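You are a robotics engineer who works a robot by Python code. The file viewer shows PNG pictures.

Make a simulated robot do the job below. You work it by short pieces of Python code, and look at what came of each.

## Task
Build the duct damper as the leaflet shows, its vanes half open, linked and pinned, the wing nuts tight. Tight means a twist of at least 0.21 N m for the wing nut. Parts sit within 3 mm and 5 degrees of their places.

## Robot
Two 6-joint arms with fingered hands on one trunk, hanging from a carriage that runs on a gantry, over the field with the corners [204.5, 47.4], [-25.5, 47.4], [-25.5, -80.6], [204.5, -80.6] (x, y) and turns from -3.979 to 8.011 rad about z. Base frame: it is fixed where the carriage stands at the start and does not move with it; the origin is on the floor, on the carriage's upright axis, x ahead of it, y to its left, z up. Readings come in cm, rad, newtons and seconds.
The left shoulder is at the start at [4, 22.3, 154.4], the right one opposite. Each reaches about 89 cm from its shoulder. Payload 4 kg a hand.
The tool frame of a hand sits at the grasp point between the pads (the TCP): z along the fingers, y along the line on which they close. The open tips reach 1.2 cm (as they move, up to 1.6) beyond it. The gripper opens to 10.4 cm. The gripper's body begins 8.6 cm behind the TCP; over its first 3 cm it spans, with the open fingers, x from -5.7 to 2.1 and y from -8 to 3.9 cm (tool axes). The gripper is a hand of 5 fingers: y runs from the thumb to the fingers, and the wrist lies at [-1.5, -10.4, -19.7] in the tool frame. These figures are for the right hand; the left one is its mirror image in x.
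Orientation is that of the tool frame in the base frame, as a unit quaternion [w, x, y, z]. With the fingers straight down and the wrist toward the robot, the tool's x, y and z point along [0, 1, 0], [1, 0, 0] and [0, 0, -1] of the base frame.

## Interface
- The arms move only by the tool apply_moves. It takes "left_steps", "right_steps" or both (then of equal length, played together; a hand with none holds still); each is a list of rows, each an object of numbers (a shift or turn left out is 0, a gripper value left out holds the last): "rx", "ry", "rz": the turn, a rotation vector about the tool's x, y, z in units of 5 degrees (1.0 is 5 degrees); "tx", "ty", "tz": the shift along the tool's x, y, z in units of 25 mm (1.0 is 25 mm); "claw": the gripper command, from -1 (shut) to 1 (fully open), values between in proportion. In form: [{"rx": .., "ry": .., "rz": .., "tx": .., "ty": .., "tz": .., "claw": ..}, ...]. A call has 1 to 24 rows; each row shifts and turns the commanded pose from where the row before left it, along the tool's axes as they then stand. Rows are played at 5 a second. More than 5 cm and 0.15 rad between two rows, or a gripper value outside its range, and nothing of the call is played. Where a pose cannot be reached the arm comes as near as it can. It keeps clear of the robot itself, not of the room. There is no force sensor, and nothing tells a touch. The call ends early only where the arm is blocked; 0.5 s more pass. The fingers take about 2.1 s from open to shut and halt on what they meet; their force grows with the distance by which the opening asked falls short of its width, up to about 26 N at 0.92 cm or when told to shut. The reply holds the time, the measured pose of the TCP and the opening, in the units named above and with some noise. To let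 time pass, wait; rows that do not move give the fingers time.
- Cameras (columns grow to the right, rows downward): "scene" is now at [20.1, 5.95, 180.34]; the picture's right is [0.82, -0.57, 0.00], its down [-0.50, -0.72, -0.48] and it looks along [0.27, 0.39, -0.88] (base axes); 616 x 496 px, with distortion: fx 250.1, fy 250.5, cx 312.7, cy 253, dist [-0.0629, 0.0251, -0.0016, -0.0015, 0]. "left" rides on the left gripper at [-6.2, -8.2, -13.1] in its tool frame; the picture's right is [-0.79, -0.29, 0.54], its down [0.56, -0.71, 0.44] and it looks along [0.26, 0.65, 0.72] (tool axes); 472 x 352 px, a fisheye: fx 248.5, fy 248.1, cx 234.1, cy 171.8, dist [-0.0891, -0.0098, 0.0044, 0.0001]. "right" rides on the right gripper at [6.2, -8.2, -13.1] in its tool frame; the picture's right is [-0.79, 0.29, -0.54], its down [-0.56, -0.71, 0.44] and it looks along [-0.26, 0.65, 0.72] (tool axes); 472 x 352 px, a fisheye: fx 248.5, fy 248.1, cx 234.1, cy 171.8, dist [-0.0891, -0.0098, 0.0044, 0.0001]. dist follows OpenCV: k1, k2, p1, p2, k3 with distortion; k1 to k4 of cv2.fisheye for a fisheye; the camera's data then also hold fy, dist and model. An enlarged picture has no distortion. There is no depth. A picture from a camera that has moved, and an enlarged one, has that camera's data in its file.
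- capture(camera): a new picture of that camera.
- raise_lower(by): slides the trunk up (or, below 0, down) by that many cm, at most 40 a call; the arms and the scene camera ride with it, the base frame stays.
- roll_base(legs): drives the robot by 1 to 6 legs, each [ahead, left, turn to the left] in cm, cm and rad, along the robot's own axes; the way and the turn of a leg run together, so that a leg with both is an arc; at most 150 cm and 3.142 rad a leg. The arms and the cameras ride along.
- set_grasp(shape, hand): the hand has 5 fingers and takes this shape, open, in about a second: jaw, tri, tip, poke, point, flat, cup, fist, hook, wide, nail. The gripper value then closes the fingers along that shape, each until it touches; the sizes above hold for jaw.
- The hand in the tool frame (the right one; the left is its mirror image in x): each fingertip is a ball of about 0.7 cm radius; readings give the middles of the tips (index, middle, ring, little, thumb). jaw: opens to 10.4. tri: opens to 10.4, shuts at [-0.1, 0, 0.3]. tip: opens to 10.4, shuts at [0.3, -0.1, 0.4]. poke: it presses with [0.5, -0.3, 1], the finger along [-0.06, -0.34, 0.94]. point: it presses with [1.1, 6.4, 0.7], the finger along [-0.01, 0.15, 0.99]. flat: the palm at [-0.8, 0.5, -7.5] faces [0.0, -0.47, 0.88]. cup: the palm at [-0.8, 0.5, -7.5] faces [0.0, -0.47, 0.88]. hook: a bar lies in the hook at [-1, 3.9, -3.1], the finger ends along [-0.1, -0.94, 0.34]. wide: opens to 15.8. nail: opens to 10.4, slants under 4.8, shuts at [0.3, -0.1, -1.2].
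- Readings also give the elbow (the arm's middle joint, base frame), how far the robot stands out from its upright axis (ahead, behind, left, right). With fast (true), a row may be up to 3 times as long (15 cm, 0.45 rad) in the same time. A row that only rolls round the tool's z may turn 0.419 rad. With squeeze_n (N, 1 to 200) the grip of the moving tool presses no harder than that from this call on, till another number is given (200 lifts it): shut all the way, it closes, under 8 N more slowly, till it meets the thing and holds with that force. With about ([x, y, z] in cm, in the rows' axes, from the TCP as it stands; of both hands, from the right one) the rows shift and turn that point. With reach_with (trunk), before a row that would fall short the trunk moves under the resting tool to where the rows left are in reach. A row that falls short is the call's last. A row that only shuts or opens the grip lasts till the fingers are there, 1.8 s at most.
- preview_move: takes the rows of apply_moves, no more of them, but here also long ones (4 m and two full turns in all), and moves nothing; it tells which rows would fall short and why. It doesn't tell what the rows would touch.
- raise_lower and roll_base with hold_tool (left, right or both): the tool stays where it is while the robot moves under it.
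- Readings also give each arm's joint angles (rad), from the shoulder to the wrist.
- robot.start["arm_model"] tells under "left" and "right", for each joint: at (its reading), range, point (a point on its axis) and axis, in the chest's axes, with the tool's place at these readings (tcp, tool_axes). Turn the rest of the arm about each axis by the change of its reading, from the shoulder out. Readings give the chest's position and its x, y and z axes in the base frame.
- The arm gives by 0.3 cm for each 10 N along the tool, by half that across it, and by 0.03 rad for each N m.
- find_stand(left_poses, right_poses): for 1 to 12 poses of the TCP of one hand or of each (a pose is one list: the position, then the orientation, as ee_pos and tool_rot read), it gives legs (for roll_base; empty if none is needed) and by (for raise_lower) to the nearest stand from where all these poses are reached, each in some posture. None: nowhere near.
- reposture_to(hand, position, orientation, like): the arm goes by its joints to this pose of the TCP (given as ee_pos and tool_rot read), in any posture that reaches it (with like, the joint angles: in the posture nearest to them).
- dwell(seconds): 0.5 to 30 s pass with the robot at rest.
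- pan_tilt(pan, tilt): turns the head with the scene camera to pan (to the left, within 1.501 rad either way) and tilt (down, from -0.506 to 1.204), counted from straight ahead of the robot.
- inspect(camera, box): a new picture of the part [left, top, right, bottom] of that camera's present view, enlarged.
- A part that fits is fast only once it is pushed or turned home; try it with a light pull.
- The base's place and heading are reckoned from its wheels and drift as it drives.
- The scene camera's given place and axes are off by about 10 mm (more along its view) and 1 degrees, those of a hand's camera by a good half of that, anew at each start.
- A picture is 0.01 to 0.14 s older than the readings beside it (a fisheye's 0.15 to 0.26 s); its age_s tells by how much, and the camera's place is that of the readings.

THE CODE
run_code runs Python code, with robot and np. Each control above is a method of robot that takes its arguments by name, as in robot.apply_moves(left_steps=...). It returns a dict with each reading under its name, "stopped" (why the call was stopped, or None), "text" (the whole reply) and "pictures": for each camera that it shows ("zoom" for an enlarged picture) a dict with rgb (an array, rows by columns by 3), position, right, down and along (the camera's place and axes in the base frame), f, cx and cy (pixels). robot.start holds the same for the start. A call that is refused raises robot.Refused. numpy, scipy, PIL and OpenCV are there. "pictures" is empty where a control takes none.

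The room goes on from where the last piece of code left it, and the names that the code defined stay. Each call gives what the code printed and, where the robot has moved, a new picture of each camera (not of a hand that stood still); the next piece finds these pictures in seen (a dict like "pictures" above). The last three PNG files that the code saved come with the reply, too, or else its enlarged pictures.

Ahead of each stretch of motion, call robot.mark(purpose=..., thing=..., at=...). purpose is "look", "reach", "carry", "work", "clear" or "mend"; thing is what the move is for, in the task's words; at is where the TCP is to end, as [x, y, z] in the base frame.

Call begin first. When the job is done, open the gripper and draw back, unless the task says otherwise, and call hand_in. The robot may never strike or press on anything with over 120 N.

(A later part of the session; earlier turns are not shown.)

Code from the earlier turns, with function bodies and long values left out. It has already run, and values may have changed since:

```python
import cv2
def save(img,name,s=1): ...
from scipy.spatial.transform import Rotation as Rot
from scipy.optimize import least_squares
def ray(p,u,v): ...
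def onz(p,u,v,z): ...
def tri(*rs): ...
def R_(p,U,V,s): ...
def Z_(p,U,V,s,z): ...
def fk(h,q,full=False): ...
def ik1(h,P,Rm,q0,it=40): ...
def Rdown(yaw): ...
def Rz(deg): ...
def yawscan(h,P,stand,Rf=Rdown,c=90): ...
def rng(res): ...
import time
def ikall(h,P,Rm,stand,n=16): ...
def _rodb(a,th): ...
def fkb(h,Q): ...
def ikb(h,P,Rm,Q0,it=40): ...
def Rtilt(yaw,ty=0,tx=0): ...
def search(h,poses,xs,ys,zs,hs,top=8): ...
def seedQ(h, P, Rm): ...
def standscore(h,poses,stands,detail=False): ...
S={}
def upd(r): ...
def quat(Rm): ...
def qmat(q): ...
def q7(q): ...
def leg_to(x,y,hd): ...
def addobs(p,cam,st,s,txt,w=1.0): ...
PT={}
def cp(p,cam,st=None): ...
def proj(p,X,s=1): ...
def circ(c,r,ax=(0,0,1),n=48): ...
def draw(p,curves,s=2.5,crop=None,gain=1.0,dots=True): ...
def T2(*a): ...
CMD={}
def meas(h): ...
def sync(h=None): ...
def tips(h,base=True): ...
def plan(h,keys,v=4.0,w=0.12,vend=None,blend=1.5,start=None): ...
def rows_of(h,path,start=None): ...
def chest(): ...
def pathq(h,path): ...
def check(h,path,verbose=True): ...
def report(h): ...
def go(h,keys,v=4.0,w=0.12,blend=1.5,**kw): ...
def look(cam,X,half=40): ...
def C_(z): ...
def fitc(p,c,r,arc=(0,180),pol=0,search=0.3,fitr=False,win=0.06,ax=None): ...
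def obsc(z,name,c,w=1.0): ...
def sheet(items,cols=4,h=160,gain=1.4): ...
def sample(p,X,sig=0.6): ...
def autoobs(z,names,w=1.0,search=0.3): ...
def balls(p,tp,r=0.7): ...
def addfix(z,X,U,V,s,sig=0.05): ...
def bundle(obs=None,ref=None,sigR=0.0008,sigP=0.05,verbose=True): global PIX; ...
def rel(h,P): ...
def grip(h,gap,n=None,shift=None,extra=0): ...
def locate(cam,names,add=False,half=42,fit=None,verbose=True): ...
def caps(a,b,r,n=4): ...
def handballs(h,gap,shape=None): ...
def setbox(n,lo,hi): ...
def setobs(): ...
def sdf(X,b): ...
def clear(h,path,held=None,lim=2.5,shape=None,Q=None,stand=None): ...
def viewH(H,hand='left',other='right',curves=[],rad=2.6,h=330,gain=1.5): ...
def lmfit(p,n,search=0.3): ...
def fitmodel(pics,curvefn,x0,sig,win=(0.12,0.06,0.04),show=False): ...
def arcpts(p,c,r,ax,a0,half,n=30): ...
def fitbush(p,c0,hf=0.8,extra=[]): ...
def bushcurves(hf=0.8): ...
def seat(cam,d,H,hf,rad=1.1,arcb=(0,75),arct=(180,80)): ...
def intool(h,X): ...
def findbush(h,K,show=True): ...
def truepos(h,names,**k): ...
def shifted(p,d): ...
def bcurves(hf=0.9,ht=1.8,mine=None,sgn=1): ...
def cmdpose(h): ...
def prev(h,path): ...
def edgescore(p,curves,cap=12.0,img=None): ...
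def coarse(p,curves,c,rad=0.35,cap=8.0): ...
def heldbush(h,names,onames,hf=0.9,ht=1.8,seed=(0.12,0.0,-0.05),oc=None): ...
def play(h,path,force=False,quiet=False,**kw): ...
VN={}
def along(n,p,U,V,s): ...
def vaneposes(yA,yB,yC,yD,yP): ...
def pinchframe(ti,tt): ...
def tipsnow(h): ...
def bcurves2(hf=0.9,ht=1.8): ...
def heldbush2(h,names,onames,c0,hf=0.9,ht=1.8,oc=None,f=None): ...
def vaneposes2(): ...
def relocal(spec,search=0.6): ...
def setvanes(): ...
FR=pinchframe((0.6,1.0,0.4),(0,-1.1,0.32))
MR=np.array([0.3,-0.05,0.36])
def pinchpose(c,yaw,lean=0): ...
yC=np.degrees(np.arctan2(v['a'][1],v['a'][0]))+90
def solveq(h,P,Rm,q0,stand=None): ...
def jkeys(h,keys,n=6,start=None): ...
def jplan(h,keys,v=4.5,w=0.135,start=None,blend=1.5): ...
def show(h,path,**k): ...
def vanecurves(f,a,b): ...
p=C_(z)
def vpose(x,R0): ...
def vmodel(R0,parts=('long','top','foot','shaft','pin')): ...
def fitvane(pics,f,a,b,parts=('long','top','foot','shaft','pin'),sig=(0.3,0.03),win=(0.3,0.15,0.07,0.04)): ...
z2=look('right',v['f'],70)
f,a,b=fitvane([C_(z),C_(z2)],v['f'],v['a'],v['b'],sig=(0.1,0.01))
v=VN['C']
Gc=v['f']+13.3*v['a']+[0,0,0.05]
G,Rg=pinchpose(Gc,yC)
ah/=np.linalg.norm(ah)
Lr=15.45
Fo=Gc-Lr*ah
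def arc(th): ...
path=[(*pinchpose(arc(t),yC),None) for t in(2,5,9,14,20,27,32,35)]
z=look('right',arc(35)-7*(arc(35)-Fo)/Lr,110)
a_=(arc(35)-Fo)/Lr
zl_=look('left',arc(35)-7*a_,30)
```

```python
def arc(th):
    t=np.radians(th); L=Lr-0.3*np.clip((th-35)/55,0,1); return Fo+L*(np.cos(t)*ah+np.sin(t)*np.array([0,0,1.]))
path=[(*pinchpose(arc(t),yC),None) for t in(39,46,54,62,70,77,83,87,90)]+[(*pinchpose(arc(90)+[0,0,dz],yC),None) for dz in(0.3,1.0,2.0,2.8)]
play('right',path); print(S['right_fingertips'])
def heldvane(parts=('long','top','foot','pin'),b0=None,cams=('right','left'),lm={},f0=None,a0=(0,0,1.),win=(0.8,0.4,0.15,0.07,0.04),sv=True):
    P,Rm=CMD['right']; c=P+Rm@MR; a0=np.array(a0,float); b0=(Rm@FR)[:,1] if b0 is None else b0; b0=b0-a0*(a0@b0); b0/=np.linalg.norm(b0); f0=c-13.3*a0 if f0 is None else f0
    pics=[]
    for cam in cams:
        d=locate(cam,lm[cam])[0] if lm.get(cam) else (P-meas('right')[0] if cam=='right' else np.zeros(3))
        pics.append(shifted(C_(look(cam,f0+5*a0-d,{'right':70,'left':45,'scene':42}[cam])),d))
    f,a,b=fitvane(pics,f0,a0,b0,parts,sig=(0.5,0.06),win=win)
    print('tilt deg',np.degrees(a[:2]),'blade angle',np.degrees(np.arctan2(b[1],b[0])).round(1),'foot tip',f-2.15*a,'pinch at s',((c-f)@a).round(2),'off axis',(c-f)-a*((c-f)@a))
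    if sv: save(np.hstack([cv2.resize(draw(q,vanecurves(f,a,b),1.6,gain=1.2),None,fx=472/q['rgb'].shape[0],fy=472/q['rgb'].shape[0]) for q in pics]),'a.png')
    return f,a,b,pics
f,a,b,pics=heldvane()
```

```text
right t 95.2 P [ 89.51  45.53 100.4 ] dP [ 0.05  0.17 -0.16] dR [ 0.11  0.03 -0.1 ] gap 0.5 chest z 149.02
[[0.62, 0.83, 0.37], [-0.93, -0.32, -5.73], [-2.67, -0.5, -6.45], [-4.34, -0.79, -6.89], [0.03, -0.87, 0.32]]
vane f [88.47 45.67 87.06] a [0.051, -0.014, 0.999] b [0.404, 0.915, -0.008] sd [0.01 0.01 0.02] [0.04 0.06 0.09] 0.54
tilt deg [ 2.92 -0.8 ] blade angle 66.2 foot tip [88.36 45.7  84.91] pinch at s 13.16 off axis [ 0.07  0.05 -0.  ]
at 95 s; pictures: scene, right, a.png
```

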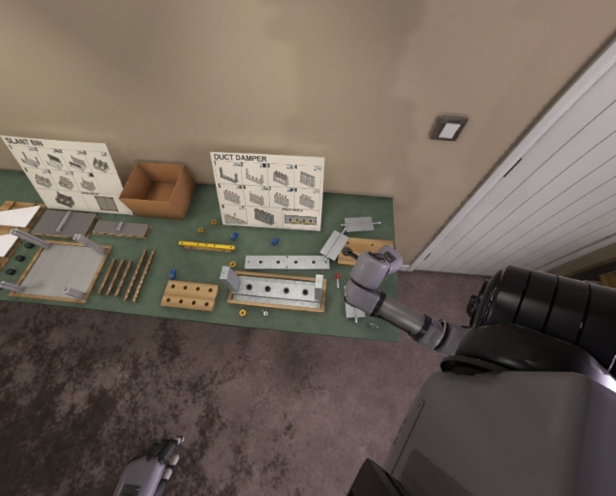

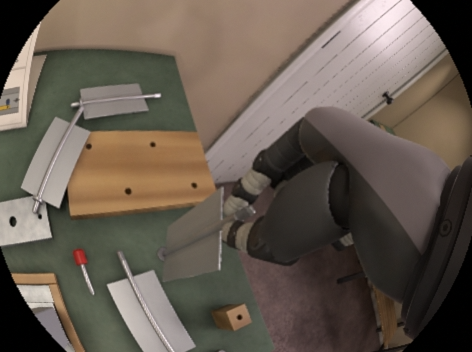

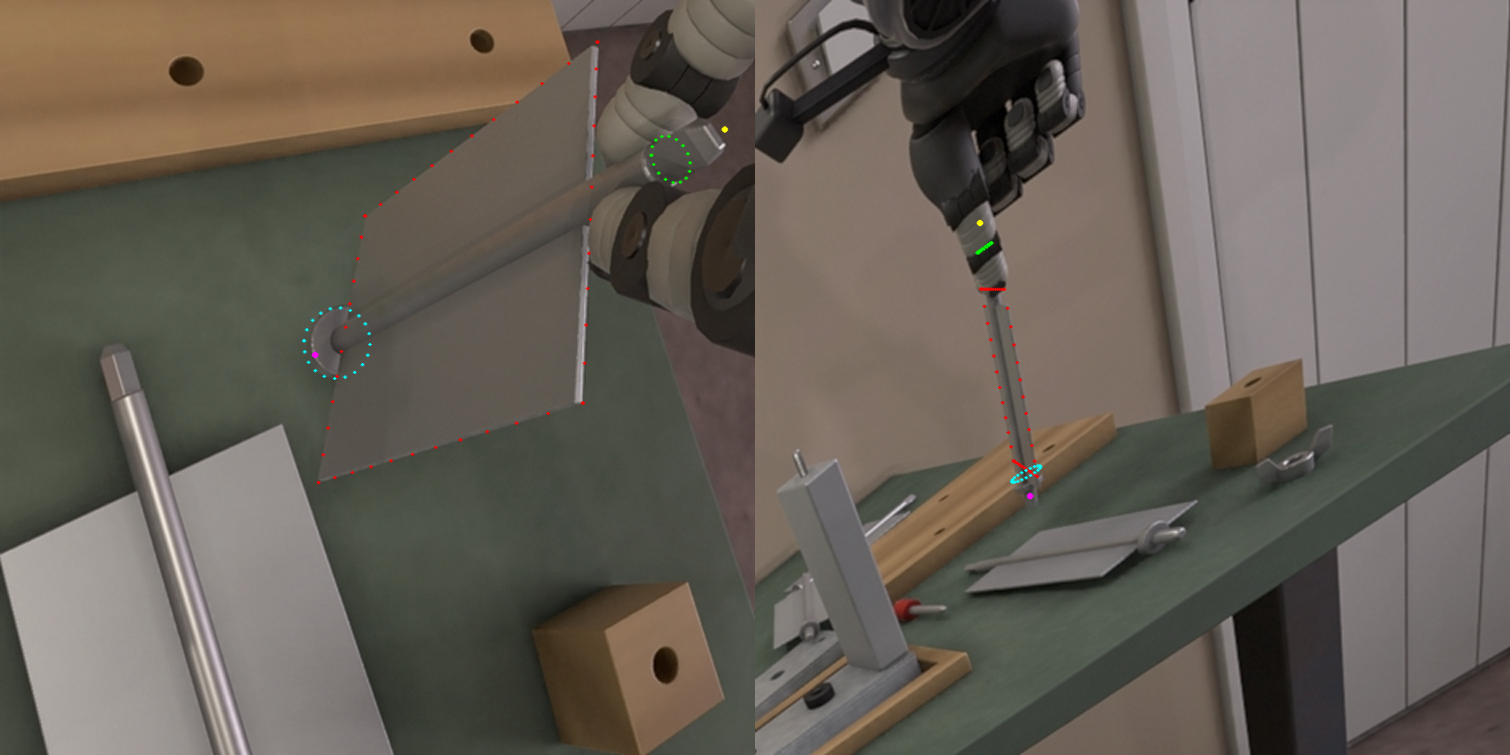

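```python
def vanecurves(f,a,b):
    L=lambda p,q,k=10:np.linspace(p,q,k)
    c=[f-3.39*b,f+3.39*b,f+11.9*a+3.39*b,f+11.9*a-3.39*b]
    return [np.vstack([L(c[i],c[(i+1)%4]) for i in range(4)]),circ(f+14.3*a,0.4,a,10),circ(f-0.0*a,0.85,a,14),np.array([f-2.15*a]),np.array([f+15.68*a])]
for dz in(0.4,0.8,1.2):
    f1,a1,b1=fitvane(pics[:1],f-dz*a,a,b,('long','top','foot'),sig=(0.3,0.03),win=(0.3,0.15,0.07,0.04))
zl_=C_(look('left',f,20)); zt=C_(look('left',f+13*a,20)); zq=C_(look('right',f+13.5*a,45))
save(np.hstack([draw(zl_,vanecurves(f,a,b),1.3),draw(zt,vanecurves(f,a,b),1.3),draw(zq,vanecurves(f,a,b),1.3,gain=1.3)]),'a.png')
```

```text
vane f [88.43 45.66 87.14] a [0.05, -0.013, 0.999] b [0.409, 0.912, -0.009] sd [0.01 0.01 0.03] [0.05 0.05 0.08] 0.17
vane f [88.43 45.66 87.14] a [0.05, -0.013, 0.999] b [0.409, 0.912, -0.009] sd [0.01 0.01 0.03] [0.05 0.05 0.08] 0.17
vane f [88.25 45.66 86.53] a [0.047, -0.014, 0.999] b [0.43, 0.903, -0.008] sd [0.03 0.01 0.12] [0.05 0.18 0.32] 0.19
at 95 s; pictures: a.png
```

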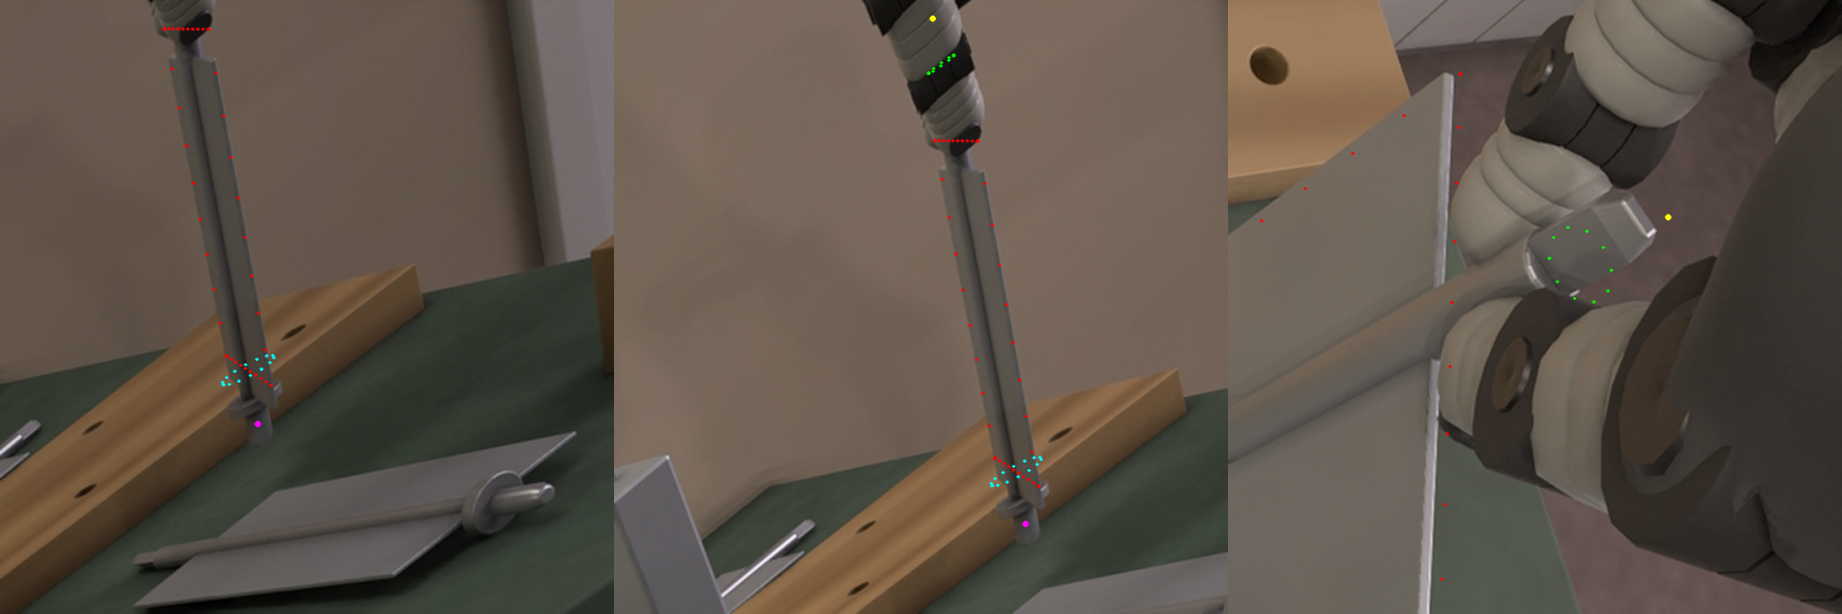

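```python
q=C_(look('left',f+5*a,55)); vD=VN['D']
save(draw(q,vanecurves(f,a,b)+balls(q,tips('right')[[0,4,1,2,3]])+[np.array([PT[n]]) for n in('SR','PRfl','PRfr','BH','B4','NR','Dtl','Dtr','Dfl','Dfr')],3),'a.png'); print(q['position'],meas('left'))
```

```text
[ 46.67 -18.65 109.92] (array([ 40.74,  -7.77, 101.05]), array([[-1.  , -0.  , -0.  ],
       [-0.  ,  0.94,  0.34],
       [-0.  ,  0.34, -0.94]]))
at 95 s; pictures: a.png
```

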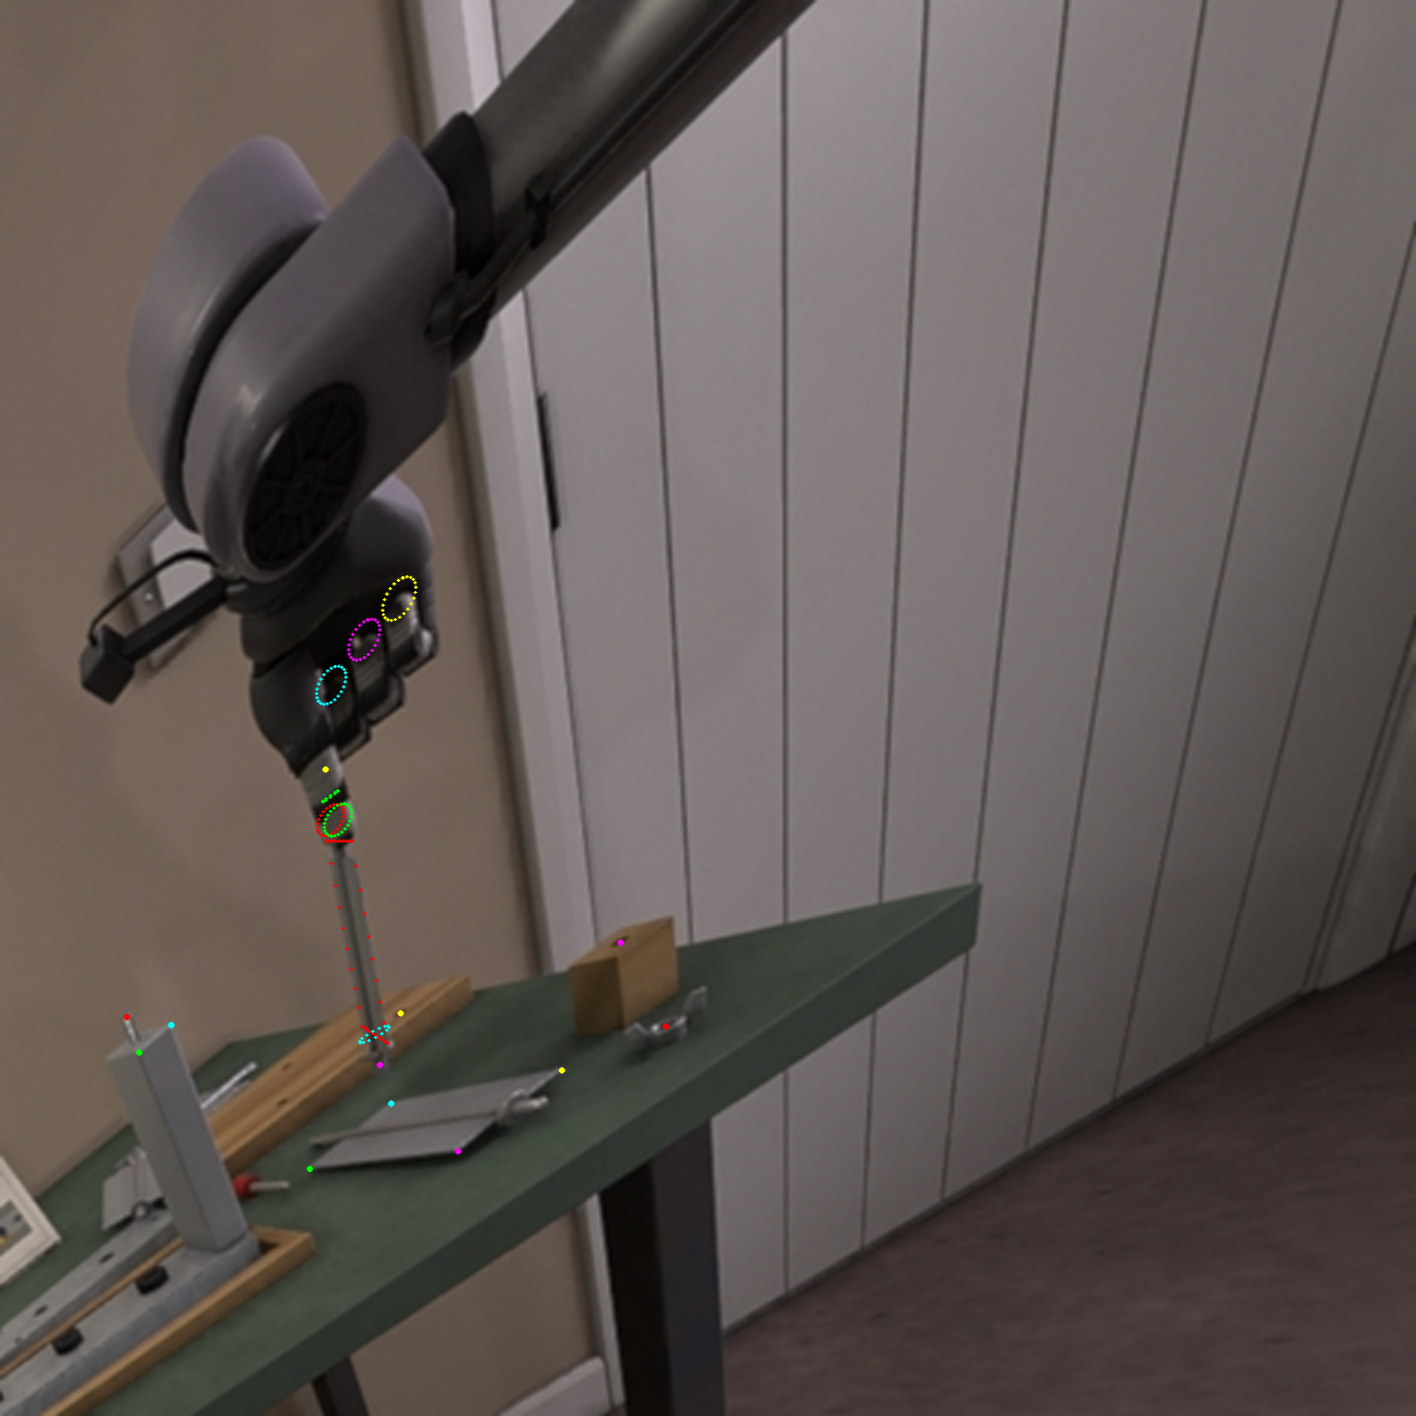

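```python
def vmodel(R0,parts=('long','top','foot','shaft','pin')):
    def fn(x,p):
        f,a,b=vpose(x,R0); L=lambda p_,q_,k=16:np.linspace(p_,q_,k); out=[]
        nb=np.cross(a,b); sg=np.sign(nb@(p['position']-f)); tb=0.07*nb*sg; view=f+6*a-p['position']
        # silhouette edges of the 1.5 mm thick blade
        side=lambda dirv:(tb if dirv@view>0 else -tb)
        if 'long' in parts: out+=[(L(f+s*3.39*b+0.3*a+side(s*b),f+s*3.39*b+11.6*a+side(s*b),30),0) for s in(1,-1)]
        if 'top' in parts: out+=[(L(f+s*1.4*b+11.9*a+side(a),f+s*3.2*b+11.9*a+side(a),10),0) for s in(1,-1)]
        if 'foot' in parts: out+=[(L(f+s*1.4*b+side(-a),f+s*3.2*b+side(-a),10),0) for s in(1,-1)]
        n=np.cross(a,f-p['position']); n/=np.linalg.norm(n)
        if 'shaft' in parts: out+=[(L(f+s*0.4*n+12.3*a,f+s*0.4*n+14.1*a,8),0) for s in(1,-1)]
        if 'pin' in parts and p['cam']=='left': out+=[(L(f+s*0.39*n-0.9*a,f+s*0.39*n-1.6*a,8),0) for s in(1,-1)]+[(arcpts(p,f-0.42*a,0.9,a,0,70,16),0)]
        return out
    return fn
f,a,b,pics=heldvane(f0=f1,a0=a1,b0=b1,win=(0.15,0.1,0.05))
def inhand(f,a,b):
    P,Rm=CMD['right']; return Rm.T@(f-2.15*a-P),Rm.T@a,Rm.T@b
def placepose(ih,X,ang=225):
    ft,at,bt=ih; Mt=np.array([at,bt,np.cross(at,bt)]).T; bw=np.array([np.cos(np.radians(ang)),np.sin(np.radians(ang)),0]); aw=np.array([0,0,1.])
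    Rm=np.array([aw,bw,np.cross(aw,bw)]).T@Mt.T; return np.array(X,float)-Rm@ft,Rm
def heldballs(ih):
    ft,at,bt=ih; X=[ft+at*s for s in(0.3,1.2)]+[ft+at*s+bt*w for s in np.linspace(2.2,14,8) for w in(-3.2,-1.6,0,1.6,3.2)]; return X,[0.3]*len(X)
ih=inhand(f,a,b); Tt=PT['H1']+[0,0,0.9]
setbox('rack',(77.5,52,82),(100.3,64.5,84)); setbox('vaneB',(70,52,82),(82,69,85)); setbox('rail',(41,46.5,82),(75,56,83.3))
keys=[(*placepose(ih,(83,47,86.6),80),None,3),(*placepose(ih,(74,48,86.8),125),None,3),(*placepose(ih,(62,48,86.8),185),None,3),(*placepose(ih,(49,46.5,86.8),222),None,3),(*placepose(ih,(Tt[0]+.4,Tt[1]+1.5,86.5),225),None,2),(*placepose(ih,Tt+[0,0,0.6],225),None,0.8)]
path=plan('right',keys,w=0.12,blend=2); show('right',path,held=heldballs(ih),lim=2)
```

```text
vane f [88.38 45.67 86.43] a [0.053, -0.013, 0.999] b [0.426, 0.905, -0.011] sd [0.02 0.01 0.03] [0.05 0.11 0.17] 0.39
tilt deg [ 3.02 -0.76] blade angle 64.8 foot tip [88.27 45.7  84.29] pinch at s 13.79 off axis [ 0.1   0.05 -0.  ]
rows 30 err 0.01 margins [0.7  0.12 0.41 2.18 0.23 1.3 ] min|q6| 1.16 max dq [0.09 0.05 0.11 0.11 0.07 0.15] end q [ 0.39 -0.05  1.47  0.53 -1.43 -0.98]
clear {'held-postL': (1.2, 29), 'held-frame': (1.5, 29)}
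['every row is in reach']
[[88.0, 45.7, 101.1], [81.7, 47.2, 102.9], [77.7, 47.8, 103.0], [73.6, 48.2, 103.1], [69.4, 48.3, 103.1], [65.3, 48.3, 103.1], [60.4, 48.2, 103.1], [53.3, 47.3, 103.1], [47.7, 44.8, 103.0], [45.5, 40.4, 102.5]]
at 95 s; pictures: scene, a.png
```

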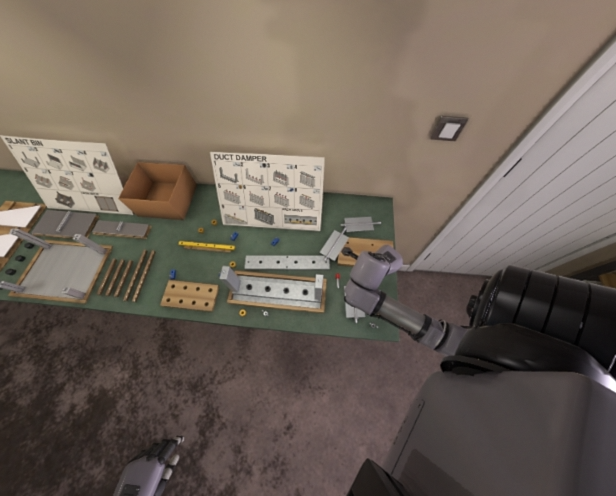

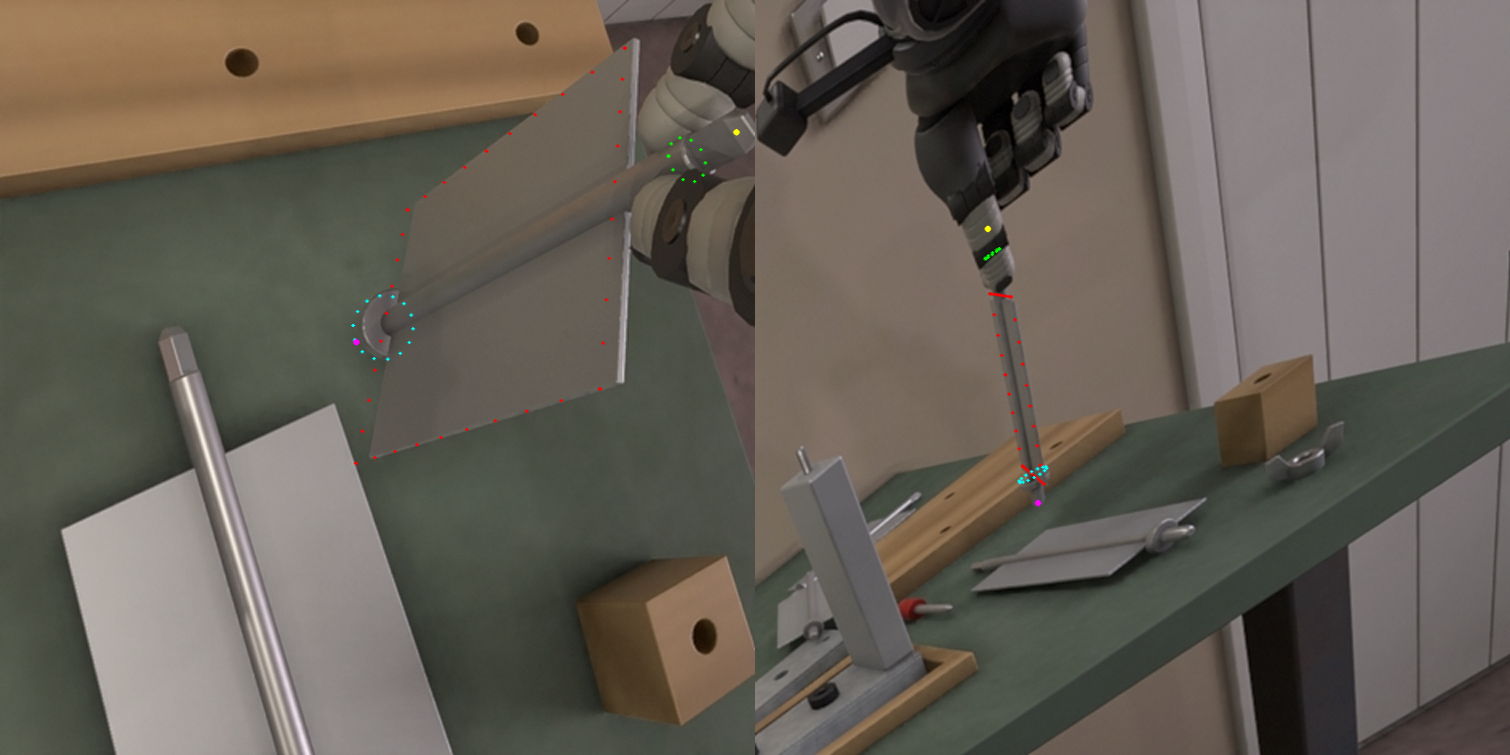

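```python
def lmfit(p,n,search=0.3):
    if n[0]=='B': return fitc(p,PT[n],0.43,(0,110),1,search)
    if n[0]=='H' or n[:2]=='RH': return fitc(p,PT[n],0.703,(0,110),1,search)
    return fitc(p,PT[n],1.1,(180,90),0,search)
d,it=locate('right','B1 B2 B3 B4 BH RH4',fit=lambda p,n:lmfit(p,n,0.6)); print(meas('right')[0]+d,CMD['right'][0],cmdpose('right'))
save(sheet(it,6,120),'a.png')
f1,a1,b1=fitvane(pics[:1],f+0.7*a,a,b,('long','top','foot'),sig=(0.3,0.03),win=(0.3,0.15,0.07,0.04))
```

```text
locate right [-0.04 -0.11 -0.64] sd [0.01 0.01 0.03] res {'B1': 0.02, 'B2': 0.035, 'B3': 0.009, 'B4': 0.019, 'BH': 0.062, 'RH4': 0.028}
[89.47 45.42 99.76] [ 89.46  45.36 100.56] [ 89.53  45.37 100.48]
vane f [88.61 45.68 86.83] a [0.045, -0.014, 0.999] b [0.409, 0.913, -0.006] sd [0.01 0.01 0.03] [0.05 0.06 0.08] 0.16
at 95 s; pictures: scene, a.png
```

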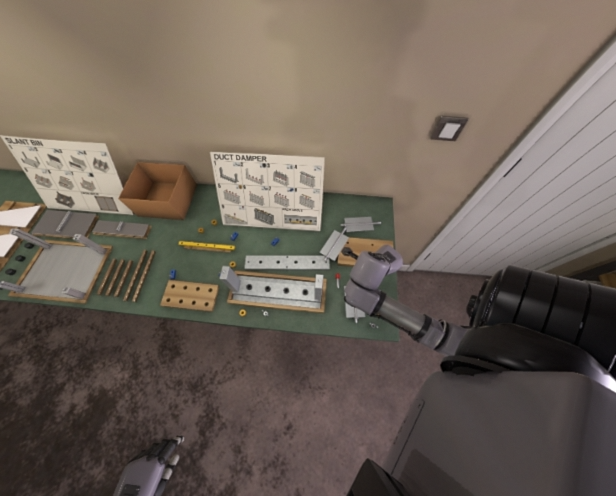

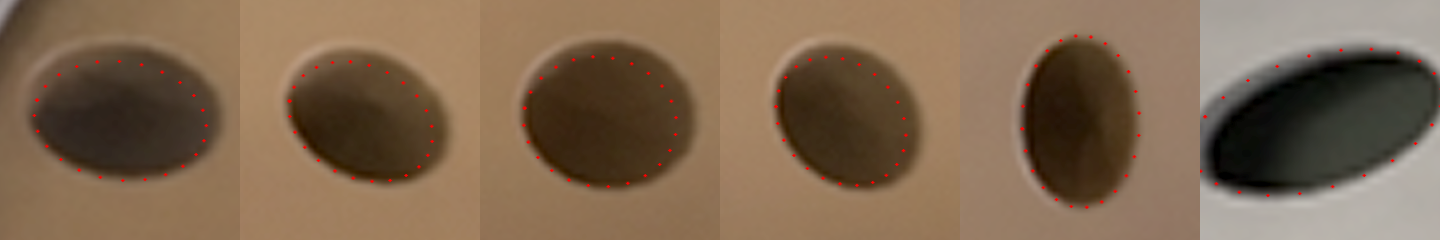

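```python
pp=[pics[0],shifted(pics[1],np.array([0,0,0.8]))]
f,a,b=fitvane(pp,f+0.7*a,a,b,('long','top','foot','pin'),sig=(0.3,0.03),win=(0.2,0.1,0.05))
ih=inhand(f,a,b); print(ih)
def settle(path,n=2): return list(path)+[(path[-1][0],path[-1][1],None)]*n
keys=[(*placepose(ih,(83,47,86.6),80),None,3),(*placepose(ih,(74,48,86.8),130),None,3.5),(*placepose(ih,(62,48,86.8),188),None,3.5),(*placepose(ih,(49,46.5,86.8),222),None,3.5),(*placepose(ih,(Tt[0]+.4,Tt[1]+1.5,86.5),225),None,2),(*placepose(ih,Tt+[0,0,0.7],225),None,0.8)]
path=settle(plan('right',keys,w=0.13,blend=2)); print(len(path)); clear('right',path,held=heldballs(ih),lim=2)
play('right',path,squeeze_n=12); print(S['right_fingertips'])
def vguess(ih): P,Rm=CMD['right']; a=Rm@ih[1]; return dict(f0=P+Rm@ih[0]+2.15*a,a0=a,b0=Rm@ih[2])
f,a,b,pics=heldvane(**vguess(ih),lm={'right':'T2 T3 Y2 Y3 RH1','left':''},win=(0.6,0.3,0.12,0.05))
```

```text
vane f [88.48 45.67 87.03] a [0.047, -0.013, 0.999] b [0.421, 0.907, -0.008] sd [0.01 0.01 0.02] [0.05 0.09 0.08] 0.78
(array([ 0.88, -1.03, 15.66]), array([-0.03,  0.06, -1.  ]), array([0.29, 0.96, 0.04]))
30
clear {'held-postL': (1.2, 27), 'held-frame': (1.6, 29)}
right t 101.8 P [ 45.17  39.54 101.45] dP [-0.04  0.11 -0.03] dR [ 0.14 -0.11 -0.19] gap 0.32 chest z 149.02
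[[0.62, 0.83, 0.37], [-1.04, -0.32, -5.77], [-2.76, -0.39, -6.54], [-4.32, -0.71, -6.99], [-0.01, -0.79, 0.29]]
locate right [-0.01 -0.02 -0.09] sd [0.01 0.01 0.04] res {'T2': 0.017, 'T3': 0.032, 'Y2': 0.014, 'Y3': 0.017, 'RH1': 0.026}
vane f [45.82 39.03 87.72] a [-0.028, 0.019, 0.999] b [-0.696, -0.718, -0.006] sd [0.01 0.02 0.01] [0.11 0.08 0.13] 0.4
tilt deg [-1.62  1.1 ] blade angle -134.1 foot tip [45.88 38.99 85.57] pinch at s 13.4 off axis [-0.07 -0.09 -0.  ]
at 102 s; pictures: scene, right, a.png
```

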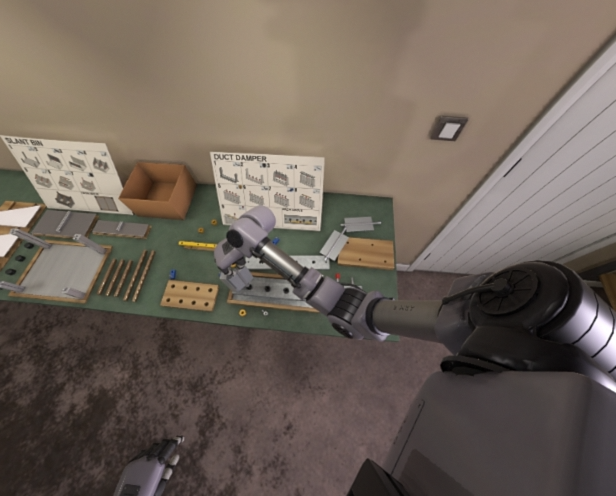

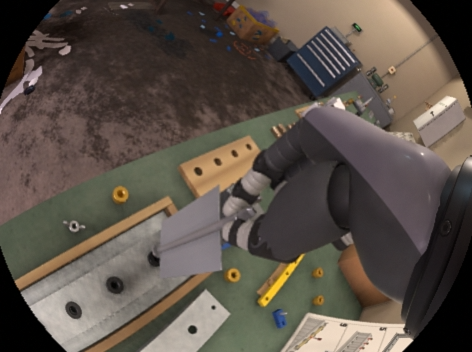

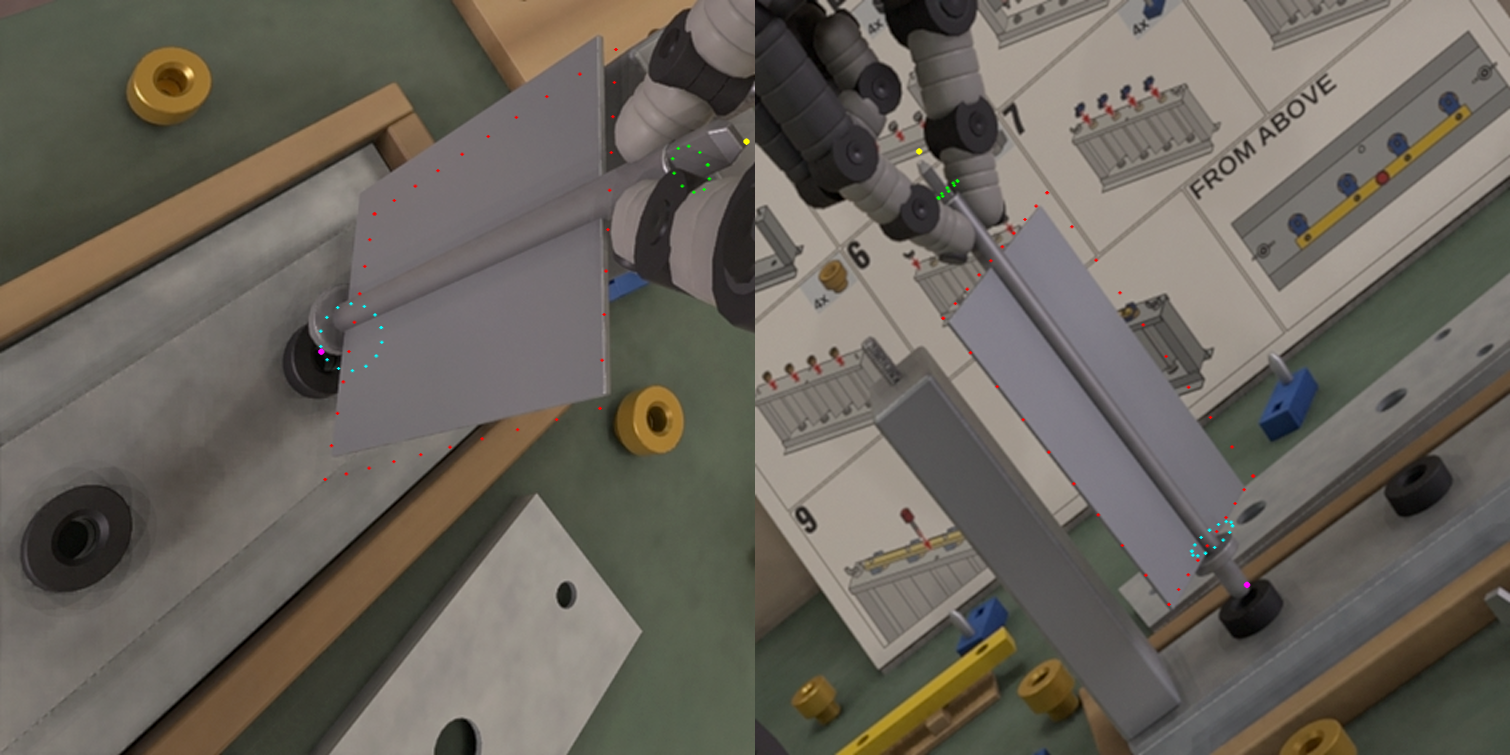

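```python
def vane_pnp(pts,f,a,b):
    "pts: (picture, U, V, scale, s along the shaft, w across)"
    R0=np.array([a,b,np.cross(a,b)]).T
    def res(x):
        f_,a_,b_=vpose(x,R0); return np.concatenate([(proj(p,f_+s*a_+w*b_,k)[0]-[U,V])/k for p,U,V,k,s,w in pts])
    s=least_squares(res,np.r_[f,0,0,0]); print('pnp rms',np.sqrt((s.fun**2).mean()).round(2)); return vpose(s.x,R0)
pr,pl=pics; W=3.39
f,a,b=vane_pnp([(pr,600,36,1.6,11.9,W),(pr,606,395,1.6,11.9,-W),(pr,360,195,1.6,0,W),(pr,334,455,1.6,0,-W),(pl,946-755,322,1.6,11.9,W),(pl,1040-755,205,1.6,11.9,-W),(pl,1172-755,603,1.6,0,W),(pl,1245-755,487,1.6,0,-W)],f,a,b)
print(f,a,b)
f,a,b,pics=heldvane(f0=f,a0=a,b0=b,lm={'right':'T2 T3 Y2 Y3 RH1','left':'Y2 Y3 T2'},win=(0.12,0.07,0.04)); print(Tt)
zl_=shifted(C_(look('left',Tt,18)),pics[1]['position']-C_(look('left',Tt,18))['position'])
save(sheet([(zl_,[circ(Tt-[0,0,.05],1.1),circ(Tt,.565),circ(f-0.42*a,0.9),circ(f-1.65*a,.4,n=16),np.array([f-2.15*a])],Tt+[0,0,1],2.5)],1,350),'b.png')
```

```text
pnp rms 1.52
[45.61 38.57 87.65] [-0.02  0.04  1.  ] [-0.63 -0.78  0.02]
locate right [-0.01 -0.02 -0.09] sd [0.01 0.01 0.04] res {'T2': 0.017, 'T3': 0.03, 'Y2': 0.015, 'Y3': 0.017, 'RH1': 0.025}
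poor T2 0.058 0.5333333333333333
locate left [ 0.   -0.02 -0.04] sd [0.03 0.09 0.05] res {'Y2': 0.009, 'Y3': 0.005}
vane f [45.56 38.58 87.58] a [-0.022, 0.039, 0.999] b [-0.626, -0.78, 0.017] sd [0.01 0.01 0.01] [0.05 0.04 0.08] 0.53
tilt deg [-1.25  2.21] blade angle -128.7 foot tip [45.61 38.49 85.43] pinch at s 13.54 off axis [ 0.11  0.09 -0.  ]
[45.49 39.19 85.07]
at 102 s; pictures: a.png, b.png
```

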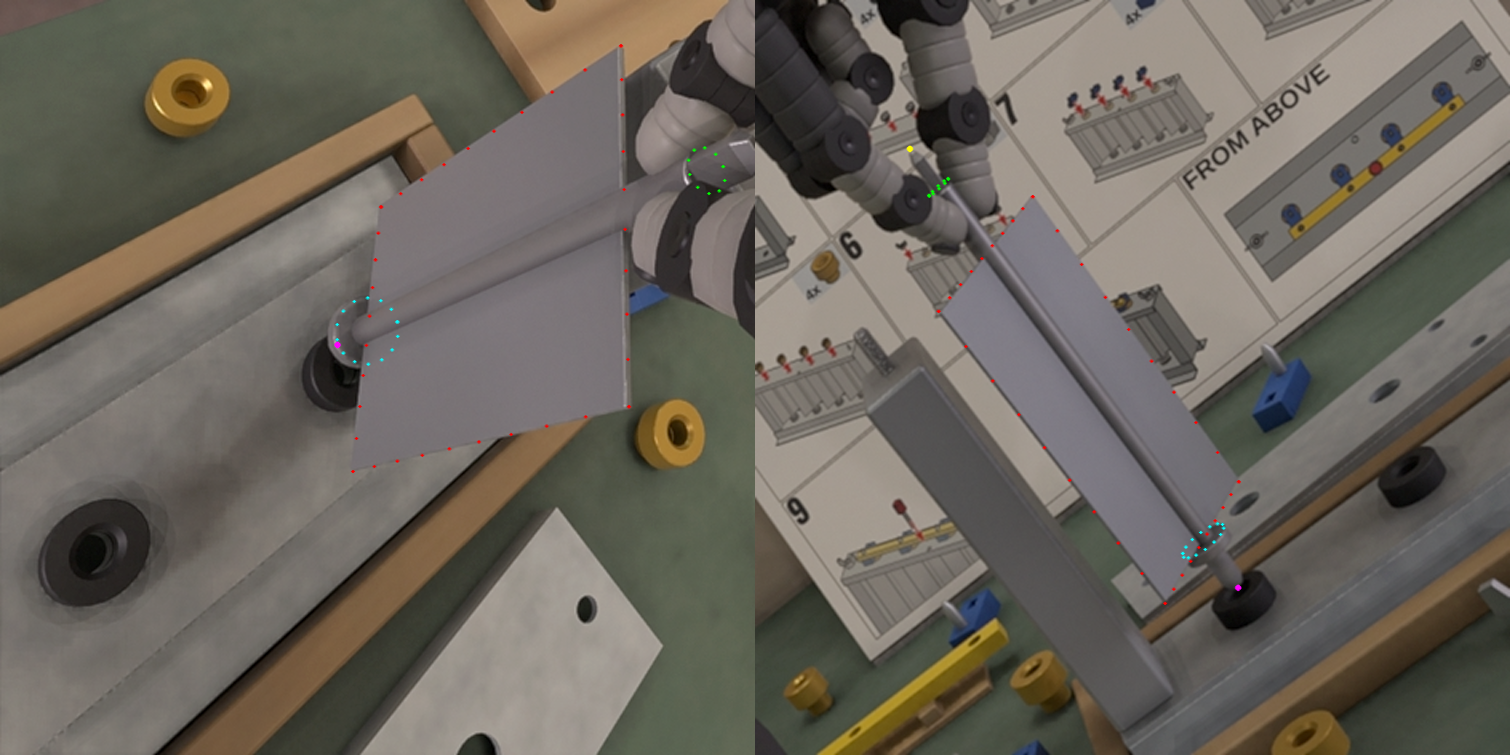

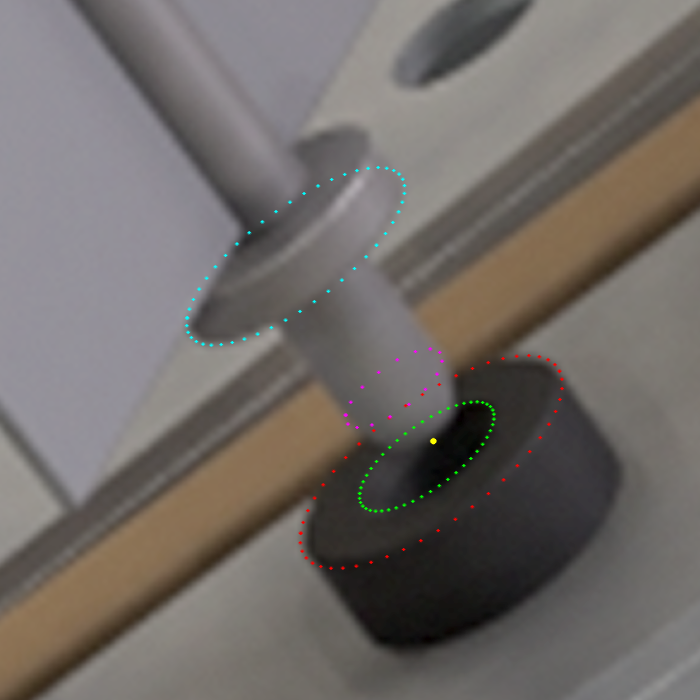

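```python
def inhand(f,a,b,d=None):
    P,Rm=CMD['right']; return Rm.T@(f-2.15*a-P),Rm.T@a,Rm.T@b
ih=inhand(f,a,b)
path=settle(plan('right',[(*placepose(ih,Tt+[0,0,0.25],225),None,0.4)],w=0.05,blend=0)); play('right',path)
f,a,b,pics=heldvane(**vguess(ih),lm={'right':'T2 T3 Y2 Y3 RH1','left':'Y2 Y3'},win=(0.2,0.1,0.04)); print(Tt)
```

```text
right t 102.9 P [ 45.57  39.58 101.23] dP [ 0.09  0.07 -0.17] dR [-0.08  0.11 -0.26] gap 0.32 chest z 149.02
locate right [ 0.13 -0.1   0.01] sd [0.01 0.01 0.04] res {'T2': 0.014, 'T3': 0.058, 'Y2': 0.072, 'Y3': 0.085, 'RH1': 0.047}
locate left [ 0.03 -0.03 -0.05] sd [0.03 0.09 0.05] res {'Y2': 0.011, 'Y3': 0.001}
vane f [45.65 39.28 87.54] a [-0.005, -0.012, 1.0] b [-0.704, -0.71, -0.012] sd [0.01 0.01 0.01] [0.09 0.05 0.08] 0.34
tilt deg [-0.28 -0.66] blade angle -134.8 foot tip [45.66 39.31 85.39] pinch at s 13.47 off axis [0.03 0.14 0.  ]
[45.49 39.19 85.07]
at 103 s; pictures: scene, right, a.png
```

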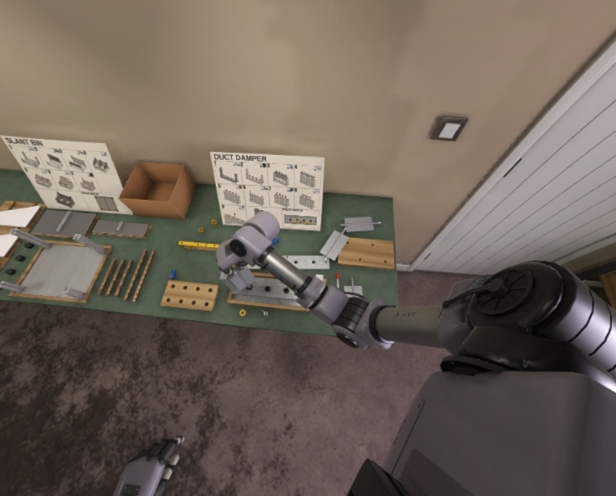

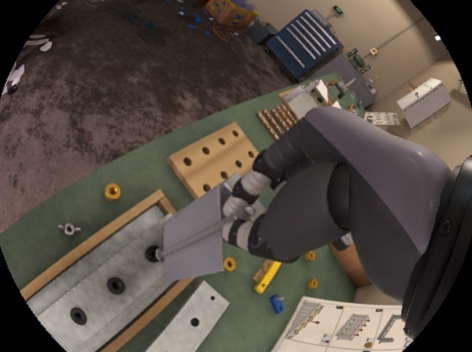

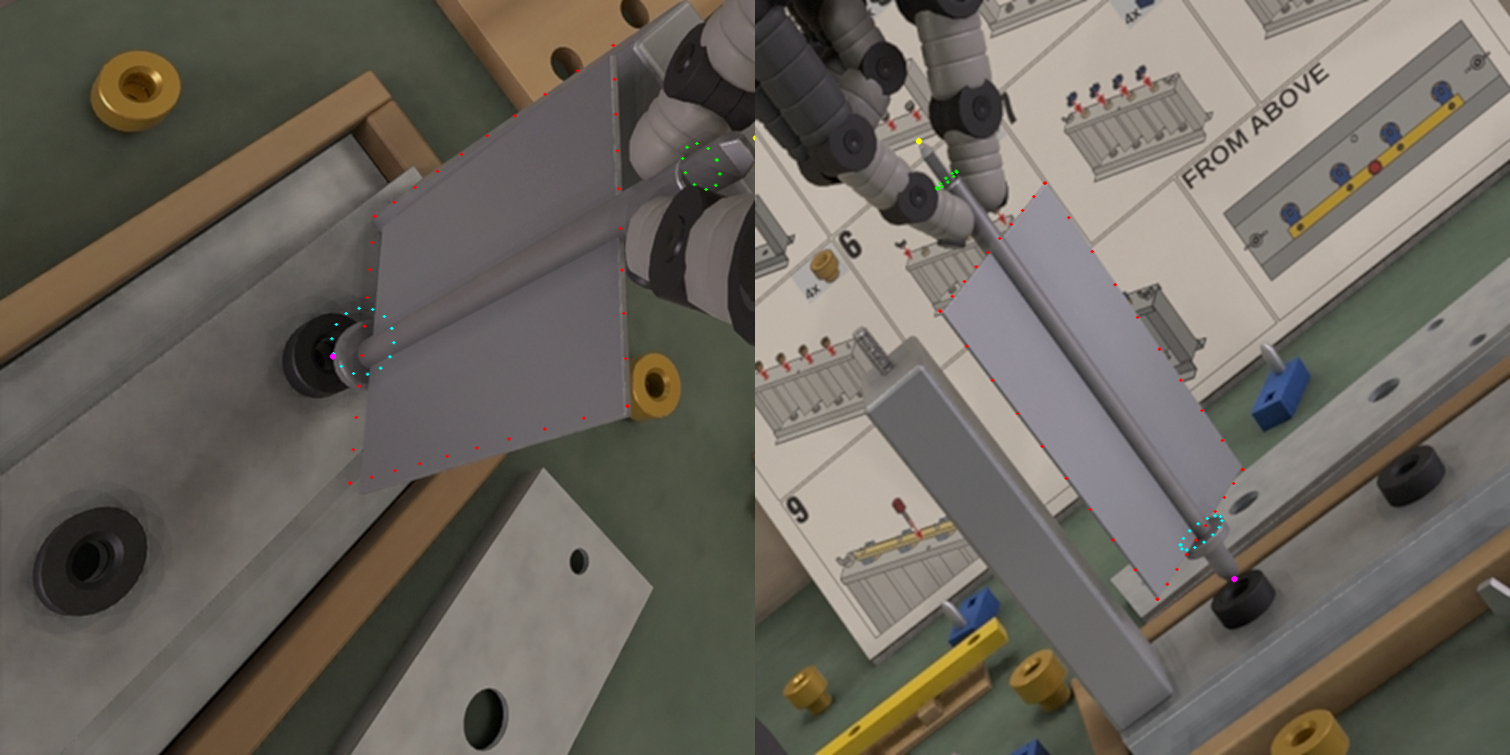

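```python
from scipy.optimize import differential_evolution
def gradimg(p,sig=1.0):
    img=cv2.GaussianBlur(p['rgb'].astype(np.float32),(0,0),sig); return cv2.Sobel(img,cv2.CV_32F,1,0)/8,cv2.Sobel(img,cv2.CV_32F,0,1)/8
def globalfit(pics,fn,x0,rng_,cap=4.0,it=60,seed=0):
    G=[gradimg(p,1.2) for p in pics]
    def sc(x):
        tot=0
        for p,(gx,gy) in zip(pics,G):
            U=[];N=[]
            for X,_ in fn(x,p):
                uv=proj(p,X); t=np.gradient(uv,axis=0); t/=np.linalg.norm(t,axis=1)[:,None]+1e-9; U.append(uv); N.append(t[:,::-1]*[1,-1])
            U=np.vstack(U);N=np.vstack(N); H_,W_=gx.shape[:2]; i=np.clip(np.round(U[:,1]).astype(int),0,H_-1); j=np.clip(np.round(U[:,0]).astype(int),0,W_-1)
            g=np.linalg.norm(gx[i,j]*N[:,:1]+gy[i,j]*N[:,1:],axis=1); tot+=np.minimum(g,cap).mean()
        return -tot
    x0=np.array(x0,float); r=differential_evolution(sc,list(zip(x0-rng_,x0+rng_)),popsize=14,maxiter=it,tol=1e-3,seed=seed,polish=False,x0=x0); return r.x,-r.fun/len(pics)/cap
def coarsevane(pics,f0,a0,b0,rng_=(0.35,0.35,0.5,0.07,0.07,0.2)):
    R0=np.array([a0,b0,np.cross(a0,b0)]).T; fn=vmodel(R0,('long','top','foot')); c0=f0+13.3*a0
    def conv(x): a=Rot.from_rotvec(x[3:]).apply(a0); return np.r_[c0+x[:3]-13.3*a,x[3:]]
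    x,s=globalfit(pics,lambda x,p:fn(conv(x),p),np.zeros(6),np.array(rng_)); print('coarse score',round(s,2)); return vpose(conv(x),R0)
def heldvane(f0,a0,b0,lm={},cams=('right','left'),glob=True):
    P,Rm=CMD['right']; c=P+Rm@MR; pics=[]
    for cam in cams:
        d=locate(cam,lm[cam])[0] if lm.get(cam) else (P-meas('right')[0] if cam=='right' else np.zeros(3))
        pics.append(shifted(C_(look(cam,f0+5.5*a0-d,{'right':70,'left':45,'scene':42}[cam])),d))
    if glob: f0,a0,b0=coarsevane(pics,f0,a0,b0)
    f,a,b=fitvane(pics,f0,a0,b0,('long','top','foot','pin'),sig=(0.3,0.04),win=(0.12,0.07,0.04))
    print('tilt deg',np.degrees(a[:2]),'blade angle',np.degrees(np.arctan2(b[1],b[0])).round(1)%360,'foot tip',f-2.15*a,'pinch at s',((c-f)@a).round(2),'off axis',(c-f)-a*((c-f)@a))
    save(np.hstack([cv2.resize(draw(q,vanecurves(f,a,b),1.4,gain=1.2),None,fx=472/q['rgb'].shape[0],fy=472/q['rgb'].shape[0]) for q in pics]),'a.png')
    return f,a,b,pics
t0=time.time(); f,a,b,pics=heldvane(f,a,b,lm={'right':'T2 T3 Y2 Y3 RH1','left':'Y2 Y3'}); print(time.time()-t0)
print('bush in right picture',fitc(pics[0],Tt-[0,0,.05],1.1,(90,60),0)[0],'left',fitc(pics[1],Tt-[0,0,.85],1.1,(0,70),0)[0])
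```

```text
locate right [ 0.13 -0.1   0.01] sd [0.01 0.01 0.04] res {'T2': 0.016, 'T3': 0.056, 'Y2': 0.072, 'Y3': 0.084, 'RH1': 0.047}
locate left [ 0.03 -0.03 -0.05] sd [0.03 0.09 0.05] res {'Y2': 0.012, 'Y3': 0.001}
coarse score 0.93
vane f [45.62 39.71 87.43] a [0.0, -0.035, 0.999] b [-0.711, -0.703, -0.024] sd [0.01 0.01 0.01] [0.05 0.05 0.08] 0.6
tilt deg [ 0.01 -2.  ] blade angle 224.7 foot tip [45.62 39.79 85.28] pinch at s 13.59 off axis [-0.01  0.03  0.  ]
35.70582318305969
bush in right picture [45.75 39.13 85.02] left [45.51 39.17 84.22]
at 103 s; pictures: a.png
```

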